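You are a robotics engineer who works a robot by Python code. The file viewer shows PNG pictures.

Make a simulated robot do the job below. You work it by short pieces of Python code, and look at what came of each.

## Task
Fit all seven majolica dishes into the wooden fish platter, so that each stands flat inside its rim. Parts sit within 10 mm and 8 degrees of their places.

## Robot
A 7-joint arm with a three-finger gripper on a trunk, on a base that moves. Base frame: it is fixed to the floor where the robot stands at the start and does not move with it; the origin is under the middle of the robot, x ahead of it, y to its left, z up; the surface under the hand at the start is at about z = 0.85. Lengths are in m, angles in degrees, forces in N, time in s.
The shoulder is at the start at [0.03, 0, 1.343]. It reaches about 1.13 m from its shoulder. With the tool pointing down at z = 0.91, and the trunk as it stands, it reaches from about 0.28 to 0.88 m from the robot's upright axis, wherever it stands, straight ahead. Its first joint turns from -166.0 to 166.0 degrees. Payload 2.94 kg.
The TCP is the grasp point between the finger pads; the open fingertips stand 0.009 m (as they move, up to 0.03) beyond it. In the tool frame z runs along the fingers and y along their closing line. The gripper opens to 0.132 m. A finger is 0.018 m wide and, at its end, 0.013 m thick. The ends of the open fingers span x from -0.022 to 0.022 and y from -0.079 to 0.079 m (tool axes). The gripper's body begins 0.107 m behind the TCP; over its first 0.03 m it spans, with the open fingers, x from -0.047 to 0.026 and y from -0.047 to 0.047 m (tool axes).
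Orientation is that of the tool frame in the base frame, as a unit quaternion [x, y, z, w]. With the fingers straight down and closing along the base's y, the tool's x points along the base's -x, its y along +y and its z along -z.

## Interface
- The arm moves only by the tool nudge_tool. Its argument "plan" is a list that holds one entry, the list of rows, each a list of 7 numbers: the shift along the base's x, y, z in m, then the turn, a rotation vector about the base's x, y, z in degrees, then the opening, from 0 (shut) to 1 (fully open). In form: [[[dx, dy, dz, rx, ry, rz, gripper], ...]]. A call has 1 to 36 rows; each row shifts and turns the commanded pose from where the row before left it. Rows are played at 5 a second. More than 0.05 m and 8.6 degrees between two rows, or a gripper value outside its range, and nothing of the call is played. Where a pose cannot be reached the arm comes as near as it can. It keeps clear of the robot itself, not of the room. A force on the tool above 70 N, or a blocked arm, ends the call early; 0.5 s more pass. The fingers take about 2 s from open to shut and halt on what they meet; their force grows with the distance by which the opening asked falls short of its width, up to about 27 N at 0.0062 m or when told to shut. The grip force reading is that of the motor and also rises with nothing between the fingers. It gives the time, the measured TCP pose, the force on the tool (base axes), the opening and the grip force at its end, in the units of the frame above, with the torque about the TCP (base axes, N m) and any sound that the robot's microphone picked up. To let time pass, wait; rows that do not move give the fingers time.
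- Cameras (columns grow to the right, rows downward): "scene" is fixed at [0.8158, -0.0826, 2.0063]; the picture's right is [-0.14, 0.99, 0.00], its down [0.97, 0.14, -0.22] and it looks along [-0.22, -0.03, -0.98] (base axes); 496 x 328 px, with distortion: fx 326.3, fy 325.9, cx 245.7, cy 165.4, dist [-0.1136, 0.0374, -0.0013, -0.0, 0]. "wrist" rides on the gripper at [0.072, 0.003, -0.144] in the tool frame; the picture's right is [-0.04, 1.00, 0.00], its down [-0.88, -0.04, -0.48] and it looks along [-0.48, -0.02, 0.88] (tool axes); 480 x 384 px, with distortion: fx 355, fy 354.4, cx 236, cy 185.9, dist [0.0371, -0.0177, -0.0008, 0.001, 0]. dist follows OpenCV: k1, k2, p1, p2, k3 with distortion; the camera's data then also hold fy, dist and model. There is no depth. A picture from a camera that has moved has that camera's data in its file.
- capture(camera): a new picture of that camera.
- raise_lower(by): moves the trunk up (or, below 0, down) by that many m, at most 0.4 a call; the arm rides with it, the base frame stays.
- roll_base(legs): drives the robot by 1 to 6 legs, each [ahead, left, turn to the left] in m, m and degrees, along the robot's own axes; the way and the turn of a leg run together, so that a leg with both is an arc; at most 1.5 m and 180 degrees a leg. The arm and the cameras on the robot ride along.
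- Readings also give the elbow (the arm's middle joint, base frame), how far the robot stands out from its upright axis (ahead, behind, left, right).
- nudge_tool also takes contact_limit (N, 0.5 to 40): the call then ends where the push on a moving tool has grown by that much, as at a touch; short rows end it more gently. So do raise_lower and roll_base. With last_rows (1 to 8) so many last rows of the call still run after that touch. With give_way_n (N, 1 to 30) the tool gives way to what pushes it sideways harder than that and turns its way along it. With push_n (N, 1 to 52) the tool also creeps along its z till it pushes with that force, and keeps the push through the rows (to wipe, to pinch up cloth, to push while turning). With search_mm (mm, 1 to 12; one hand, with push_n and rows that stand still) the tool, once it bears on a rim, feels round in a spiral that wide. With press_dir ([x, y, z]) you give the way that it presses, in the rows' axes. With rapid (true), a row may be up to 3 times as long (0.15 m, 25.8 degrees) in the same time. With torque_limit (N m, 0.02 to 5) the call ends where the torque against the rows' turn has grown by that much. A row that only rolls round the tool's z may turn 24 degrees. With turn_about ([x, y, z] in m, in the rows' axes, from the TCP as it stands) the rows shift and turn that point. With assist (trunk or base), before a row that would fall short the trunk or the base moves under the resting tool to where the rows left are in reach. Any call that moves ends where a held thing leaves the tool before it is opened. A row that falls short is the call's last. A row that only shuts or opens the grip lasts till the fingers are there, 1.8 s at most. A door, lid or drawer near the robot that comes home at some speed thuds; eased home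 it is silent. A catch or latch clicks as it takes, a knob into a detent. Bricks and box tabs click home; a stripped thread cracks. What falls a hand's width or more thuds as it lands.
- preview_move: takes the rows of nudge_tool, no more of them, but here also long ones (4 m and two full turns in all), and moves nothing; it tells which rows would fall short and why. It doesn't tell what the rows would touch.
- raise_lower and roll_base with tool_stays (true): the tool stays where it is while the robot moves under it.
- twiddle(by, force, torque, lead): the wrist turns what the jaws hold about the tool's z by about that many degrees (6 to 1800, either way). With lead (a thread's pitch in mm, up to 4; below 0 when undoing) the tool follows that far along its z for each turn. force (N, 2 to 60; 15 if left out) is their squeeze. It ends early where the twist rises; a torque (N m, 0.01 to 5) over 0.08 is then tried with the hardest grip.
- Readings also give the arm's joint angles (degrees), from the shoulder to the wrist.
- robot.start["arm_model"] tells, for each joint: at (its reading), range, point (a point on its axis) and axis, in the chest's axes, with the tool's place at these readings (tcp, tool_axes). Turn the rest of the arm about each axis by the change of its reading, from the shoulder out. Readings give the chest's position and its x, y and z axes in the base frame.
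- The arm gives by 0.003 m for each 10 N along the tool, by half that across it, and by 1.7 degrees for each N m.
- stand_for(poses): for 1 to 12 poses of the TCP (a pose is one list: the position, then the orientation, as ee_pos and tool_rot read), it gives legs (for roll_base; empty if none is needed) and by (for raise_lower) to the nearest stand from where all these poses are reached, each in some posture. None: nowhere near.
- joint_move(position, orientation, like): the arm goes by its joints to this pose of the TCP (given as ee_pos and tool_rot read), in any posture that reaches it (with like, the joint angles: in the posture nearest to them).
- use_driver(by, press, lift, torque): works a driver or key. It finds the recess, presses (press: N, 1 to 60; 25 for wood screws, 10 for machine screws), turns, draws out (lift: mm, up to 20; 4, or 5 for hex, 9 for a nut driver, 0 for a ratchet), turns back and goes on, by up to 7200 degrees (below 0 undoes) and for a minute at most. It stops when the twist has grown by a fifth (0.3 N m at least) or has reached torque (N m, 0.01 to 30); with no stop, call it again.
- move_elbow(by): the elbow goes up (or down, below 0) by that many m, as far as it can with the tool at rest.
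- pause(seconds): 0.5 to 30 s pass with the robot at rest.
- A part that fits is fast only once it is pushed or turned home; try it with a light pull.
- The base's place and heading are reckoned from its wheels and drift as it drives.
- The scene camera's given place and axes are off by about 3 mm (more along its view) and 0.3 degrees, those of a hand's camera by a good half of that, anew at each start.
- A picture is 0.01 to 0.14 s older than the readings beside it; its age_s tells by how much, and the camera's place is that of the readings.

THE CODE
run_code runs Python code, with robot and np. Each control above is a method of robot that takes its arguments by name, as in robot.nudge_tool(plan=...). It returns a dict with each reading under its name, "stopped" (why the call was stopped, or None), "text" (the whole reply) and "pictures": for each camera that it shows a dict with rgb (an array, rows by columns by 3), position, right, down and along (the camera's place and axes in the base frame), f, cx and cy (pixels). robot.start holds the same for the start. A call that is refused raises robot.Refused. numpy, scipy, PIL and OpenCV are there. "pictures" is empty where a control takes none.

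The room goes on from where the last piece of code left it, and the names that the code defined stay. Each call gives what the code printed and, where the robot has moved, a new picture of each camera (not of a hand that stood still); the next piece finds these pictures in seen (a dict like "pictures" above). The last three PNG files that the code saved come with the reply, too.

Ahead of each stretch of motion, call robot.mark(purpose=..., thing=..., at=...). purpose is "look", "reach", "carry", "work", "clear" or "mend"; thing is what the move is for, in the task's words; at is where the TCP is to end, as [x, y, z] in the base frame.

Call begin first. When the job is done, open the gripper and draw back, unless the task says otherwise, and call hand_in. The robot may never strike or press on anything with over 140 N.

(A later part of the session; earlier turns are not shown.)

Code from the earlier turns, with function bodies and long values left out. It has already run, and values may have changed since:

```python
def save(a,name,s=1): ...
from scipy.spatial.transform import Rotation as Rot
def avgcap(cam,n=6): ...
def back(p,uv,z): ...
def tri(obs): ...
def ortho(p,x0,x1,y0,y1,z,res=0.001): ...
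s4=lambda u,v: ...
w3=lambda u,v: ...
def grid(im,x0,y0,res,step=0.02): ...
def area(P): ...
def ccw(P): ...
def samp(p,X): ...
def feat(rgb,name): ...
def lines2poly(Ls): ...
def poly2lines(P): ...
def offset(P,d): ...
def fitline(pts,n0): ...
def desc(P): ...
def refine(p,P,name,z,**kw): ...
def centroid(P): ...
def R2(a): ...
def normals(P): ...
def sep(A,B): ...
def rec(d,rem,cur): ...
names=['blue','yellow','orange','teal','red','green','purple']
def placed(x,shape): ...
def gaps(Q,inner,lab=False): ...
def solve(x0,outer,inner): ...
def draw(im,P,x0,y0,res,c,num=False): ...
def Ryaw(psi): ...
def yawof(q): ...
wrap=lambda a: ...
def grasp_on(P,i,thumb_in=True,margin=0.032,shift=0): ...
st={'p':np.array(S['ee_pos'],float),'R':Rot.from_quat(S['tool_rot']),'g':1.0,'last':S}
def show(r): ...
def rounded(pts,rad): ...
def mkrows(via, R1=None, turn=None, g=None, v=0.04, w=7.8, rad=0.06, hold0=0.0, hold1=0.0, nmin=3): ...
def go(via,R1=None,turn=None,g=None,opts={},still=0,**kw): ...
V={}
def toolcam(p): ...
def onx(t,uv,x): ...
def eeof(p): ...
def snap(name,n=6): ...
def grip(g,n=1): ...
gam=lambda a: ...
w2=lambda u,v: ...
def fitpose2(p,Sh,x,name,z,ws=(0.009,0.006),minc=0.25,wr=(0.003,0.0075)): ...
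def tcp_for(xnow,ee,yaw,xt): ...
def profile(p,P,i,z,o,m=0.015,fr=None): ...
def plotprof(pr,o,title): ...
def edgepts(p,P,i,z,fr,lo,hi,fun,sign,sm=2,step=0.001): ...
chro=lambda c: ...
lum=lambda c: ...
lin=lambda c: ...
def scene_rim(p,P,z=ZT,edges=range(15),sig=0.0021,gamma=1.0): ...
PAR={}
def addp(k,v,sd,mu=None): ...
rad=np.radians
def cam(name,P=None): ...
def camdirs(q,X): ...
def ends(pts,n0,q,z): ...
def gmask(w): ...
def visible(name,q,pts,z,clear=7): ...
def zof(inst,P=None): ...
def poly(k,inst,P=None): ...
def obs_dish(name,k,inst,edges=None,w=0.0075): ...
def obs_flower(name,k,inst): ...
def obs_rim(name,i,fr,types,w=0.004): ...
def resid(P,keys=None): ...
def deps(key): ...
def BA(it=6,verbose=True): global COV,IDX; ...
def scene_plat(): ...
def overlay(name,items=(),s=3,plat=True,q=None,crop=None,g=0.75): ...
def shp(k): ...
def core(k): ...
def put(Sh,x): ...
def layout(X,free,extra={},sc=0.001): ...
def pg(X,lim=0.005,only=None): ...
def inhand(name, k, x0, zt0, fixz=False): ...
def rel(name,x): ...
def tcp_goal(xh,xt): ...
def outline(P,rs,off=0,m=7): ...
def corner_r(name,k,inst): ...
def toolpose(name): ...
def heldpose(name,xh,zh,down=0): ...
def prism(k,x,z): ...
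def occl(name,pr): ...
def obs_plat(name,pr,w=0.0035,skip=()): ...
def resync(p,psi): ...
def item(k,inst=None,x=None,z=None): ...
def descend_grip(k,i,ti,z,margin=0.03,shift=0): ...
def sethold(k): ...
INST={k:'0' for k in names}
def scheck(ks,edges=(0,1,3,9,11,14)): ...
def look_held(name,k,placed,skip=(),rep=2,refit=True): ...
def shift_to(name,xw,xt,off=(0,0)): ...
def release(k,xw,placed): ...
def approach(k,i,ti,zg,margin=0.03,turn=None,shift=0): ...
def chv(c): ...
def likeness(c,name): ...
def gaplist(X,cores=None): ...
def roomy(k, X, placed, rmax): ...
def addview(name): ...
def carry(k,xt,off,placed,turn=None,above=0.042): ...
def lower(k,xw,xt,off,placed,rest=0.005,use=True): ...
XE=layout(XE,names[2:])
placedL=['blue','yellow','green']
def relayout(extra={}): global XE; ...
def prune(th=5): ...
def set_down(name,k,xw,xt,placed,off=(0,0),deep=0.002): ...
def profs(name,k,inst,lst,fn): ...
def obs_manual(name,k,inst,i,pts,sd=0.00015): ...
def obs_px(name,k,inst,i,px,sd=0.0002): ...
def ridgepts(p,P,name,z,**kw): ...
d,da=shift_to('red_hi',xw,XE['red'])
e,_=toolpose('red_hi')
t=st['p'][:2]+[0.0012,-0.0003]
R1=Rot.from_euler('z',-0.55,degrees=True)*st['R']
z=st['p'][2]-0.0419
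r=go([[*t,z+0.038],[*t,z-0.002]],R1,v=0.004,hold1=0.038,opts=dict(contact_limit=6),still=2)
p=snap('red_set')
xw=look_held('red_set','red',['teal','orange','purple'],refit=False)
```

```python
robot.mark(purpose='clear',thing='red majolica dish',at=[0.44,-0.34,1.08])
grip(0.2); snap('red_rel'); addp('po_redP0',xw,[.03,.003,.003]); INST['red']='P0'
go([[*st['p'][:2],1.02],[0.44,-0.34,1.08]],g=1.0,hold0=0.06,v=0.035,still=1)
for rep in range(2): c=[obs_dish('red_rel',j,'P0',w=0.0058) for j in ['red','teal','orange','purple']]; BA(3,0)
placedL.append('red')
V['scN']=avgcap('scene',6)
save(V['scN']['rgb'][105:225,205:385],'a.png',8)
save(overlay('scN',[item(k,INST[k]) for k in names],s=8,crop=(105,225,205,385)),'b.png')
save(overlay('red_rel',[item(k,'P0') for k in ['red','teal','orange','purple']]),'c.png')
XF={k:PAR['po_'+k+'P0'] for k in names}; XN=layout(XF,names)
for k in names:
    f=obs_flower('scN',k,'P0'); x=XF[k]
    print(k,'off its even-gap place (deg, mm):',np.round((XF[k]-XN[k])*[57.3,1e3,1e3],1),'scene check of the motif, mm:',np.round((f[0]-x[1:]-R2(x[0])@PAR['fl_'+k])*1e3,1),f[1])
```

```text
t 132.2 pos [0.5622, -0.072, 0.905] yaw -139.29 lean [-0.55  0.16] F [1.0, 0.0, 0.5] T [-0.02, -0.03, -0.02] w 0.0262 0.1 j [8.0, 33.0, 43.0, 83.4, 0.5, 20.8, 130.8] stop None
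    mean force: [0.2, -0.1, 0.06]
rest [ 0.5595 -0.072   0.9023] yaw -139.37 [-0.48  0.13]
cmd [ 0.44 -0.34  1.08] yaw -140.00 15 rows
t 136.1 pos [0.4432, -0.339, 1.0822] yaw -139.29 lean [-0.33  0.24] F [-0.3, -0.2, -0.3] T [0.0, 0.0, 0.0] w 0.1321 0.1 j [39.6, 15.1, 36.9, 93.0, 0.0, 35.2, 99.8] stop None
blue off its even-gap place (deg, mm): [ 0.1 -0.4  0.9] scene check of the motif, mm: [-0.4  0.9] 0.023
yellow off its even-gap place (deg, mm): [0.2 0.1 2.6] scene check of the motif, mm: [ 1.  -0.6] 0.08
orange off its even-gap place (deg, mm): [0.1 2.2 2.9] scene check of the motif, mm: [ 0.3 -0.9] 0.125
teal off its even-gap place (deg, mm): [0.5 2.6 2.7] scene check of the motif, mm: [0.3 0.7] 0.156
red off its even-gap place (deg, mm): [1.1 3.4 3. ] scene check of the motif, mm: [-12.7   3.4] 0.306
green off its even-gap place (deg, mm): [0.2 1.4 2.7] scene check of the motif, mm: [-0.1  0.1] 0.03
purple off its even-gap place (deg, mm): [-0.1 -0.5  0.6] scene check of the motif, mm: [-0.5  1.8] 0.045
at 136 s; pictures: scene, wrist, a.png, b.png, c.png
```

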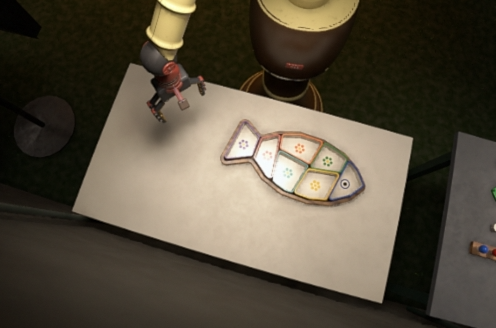

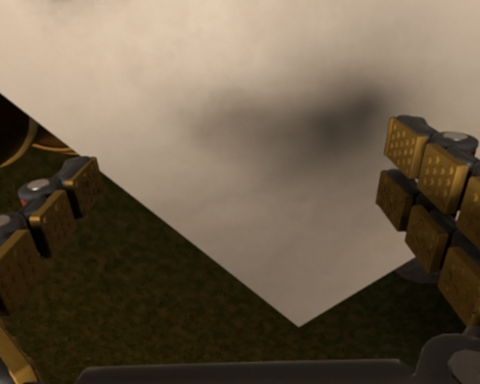

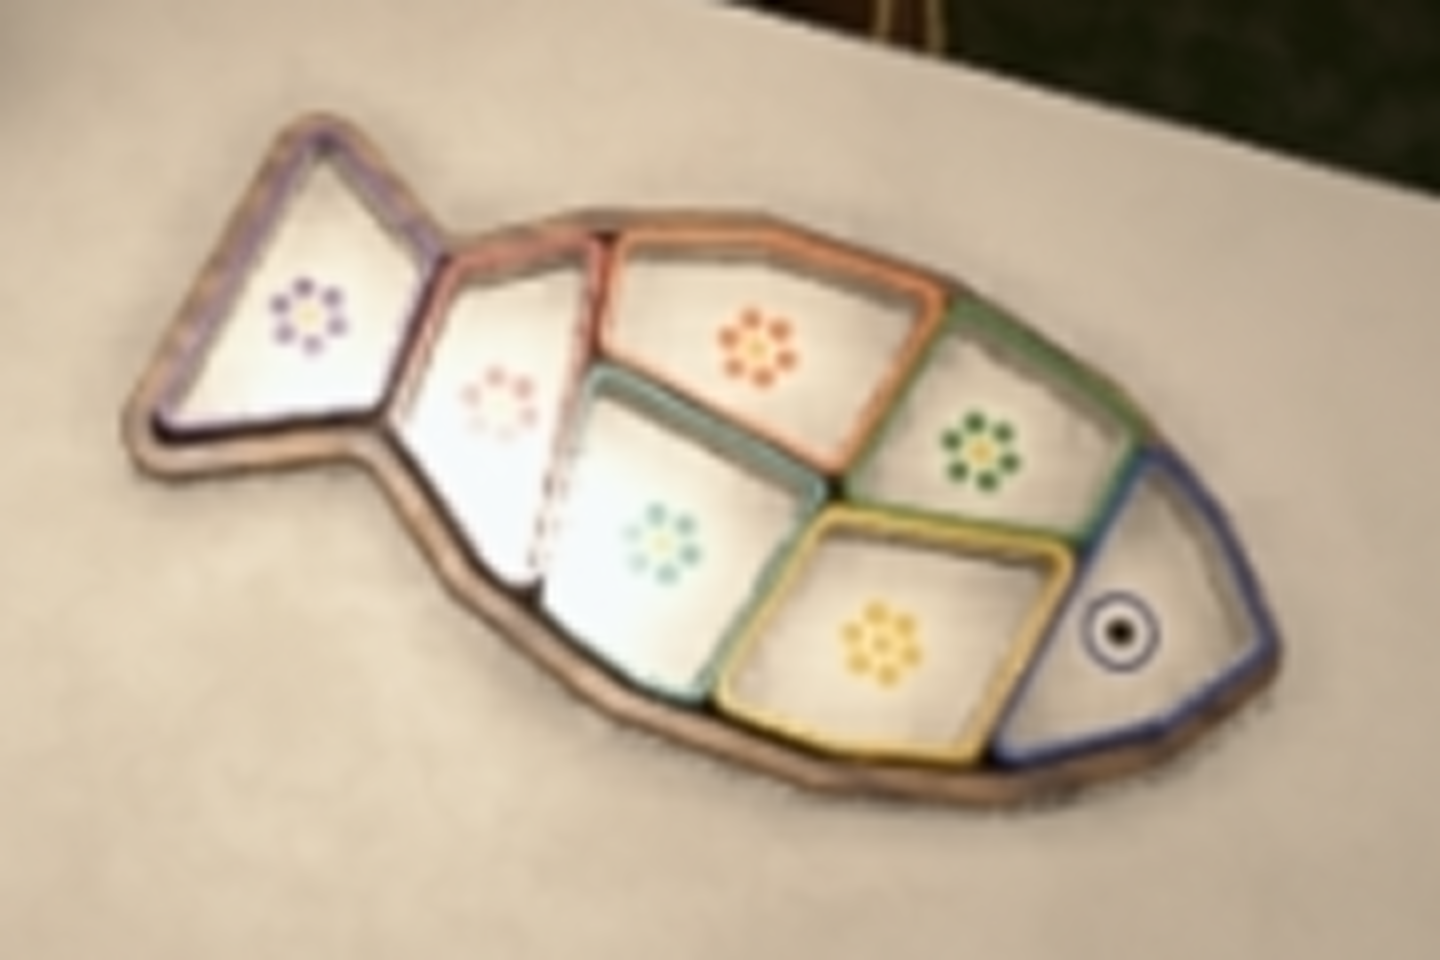

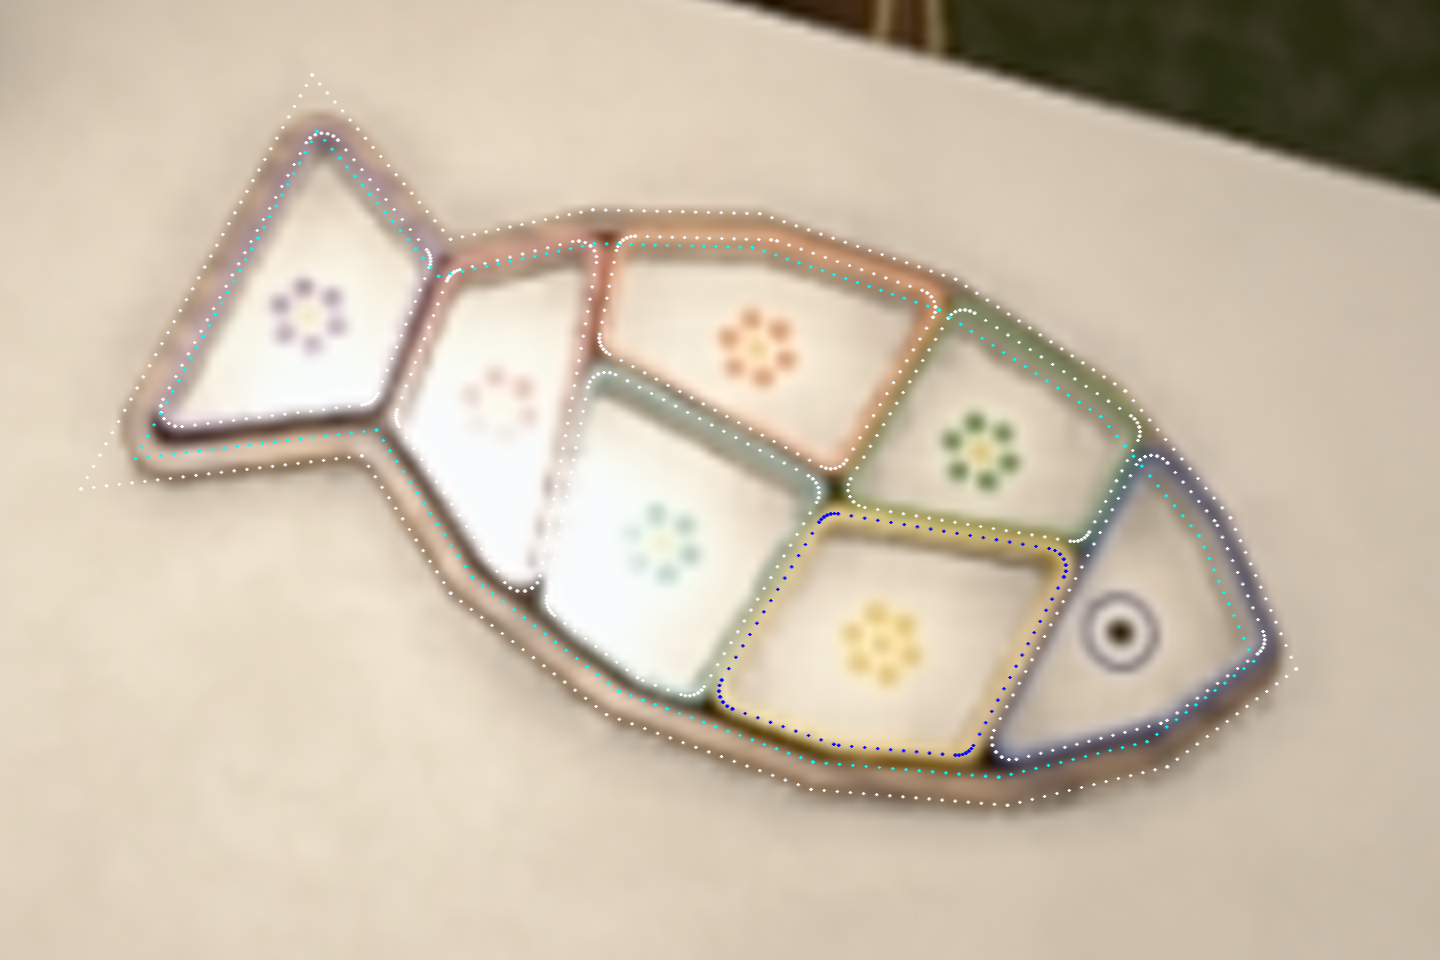

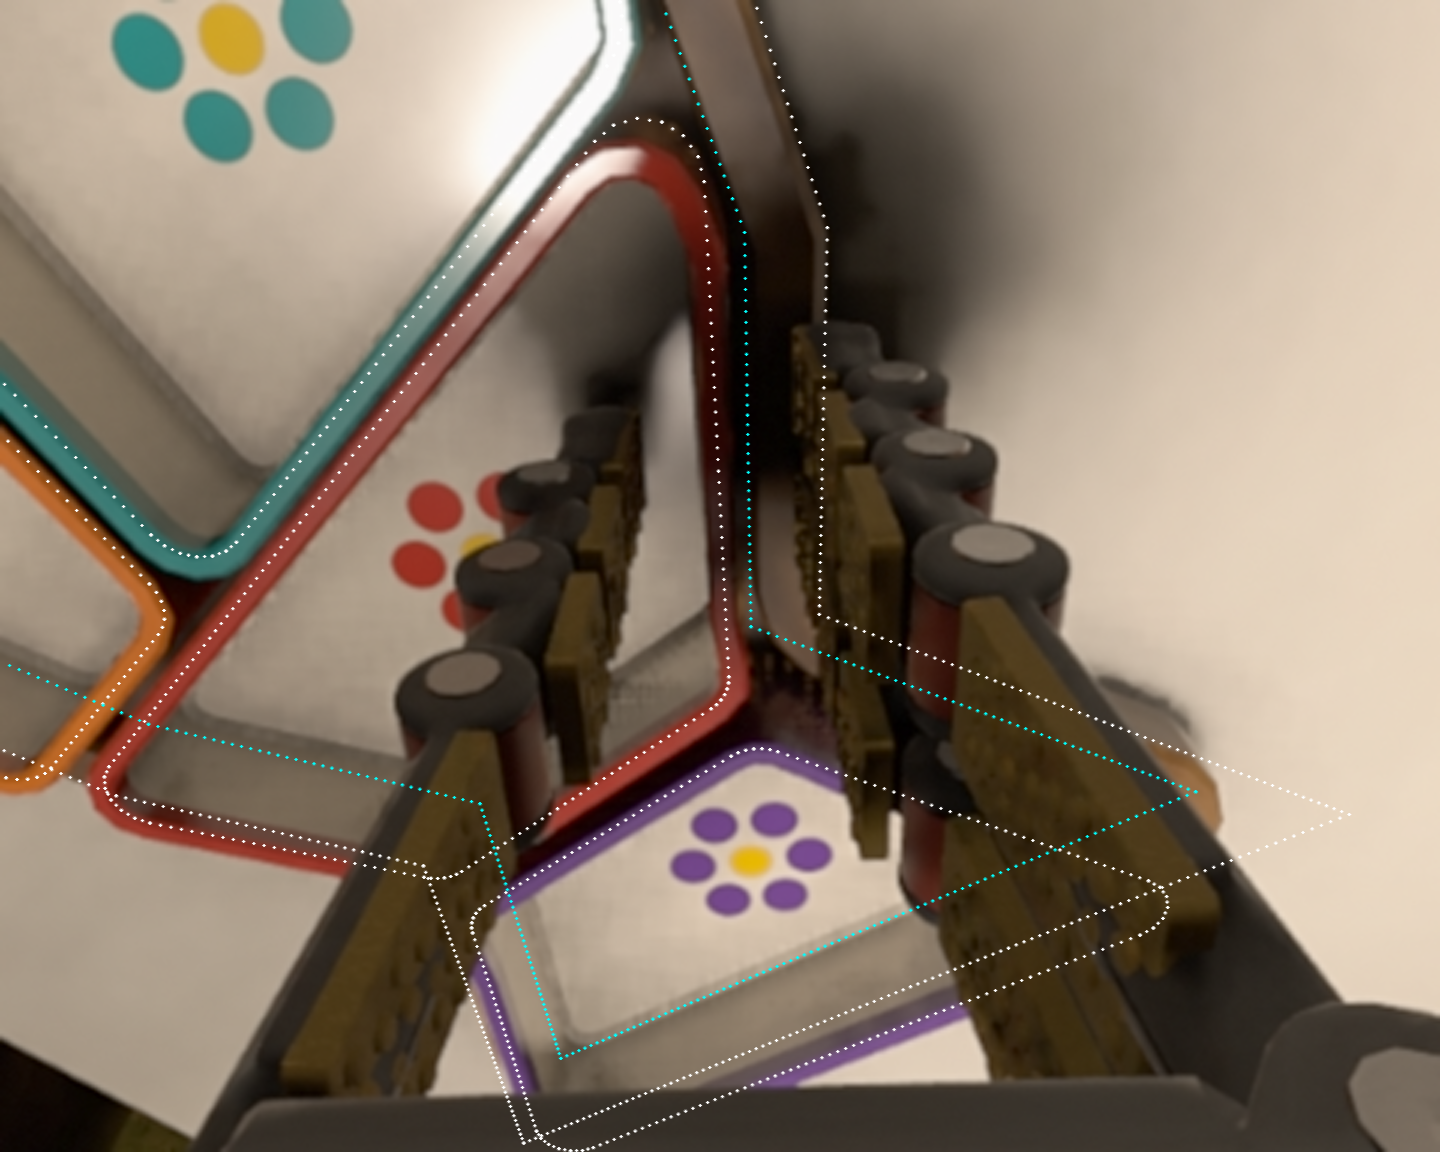

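```python
x=XF['red']; c=back(cam('scN'),[(500.5/8-.5+205,405.5/8-.5+105)],PAR['zfl'][0]+PAR['dz'][0])[0,:2]
print('red motif against its set-down place, mm',np.round((c-x[1:]-R2(x[0])@PAR['fl_red'])*1e3,1),'against the even-gap place',np.round((c-XN['red'][1:]-R2(x[0])@PAR['fl_red'])*1e3,1))
```

```text
red motif against its set-down place, mm [-2.4  0.4] against the even-gap place [1.  3.4]
at 136 s; pictures: none, as the robot has not moved
```

Request:
hand_in()

```text
Handed in.
```

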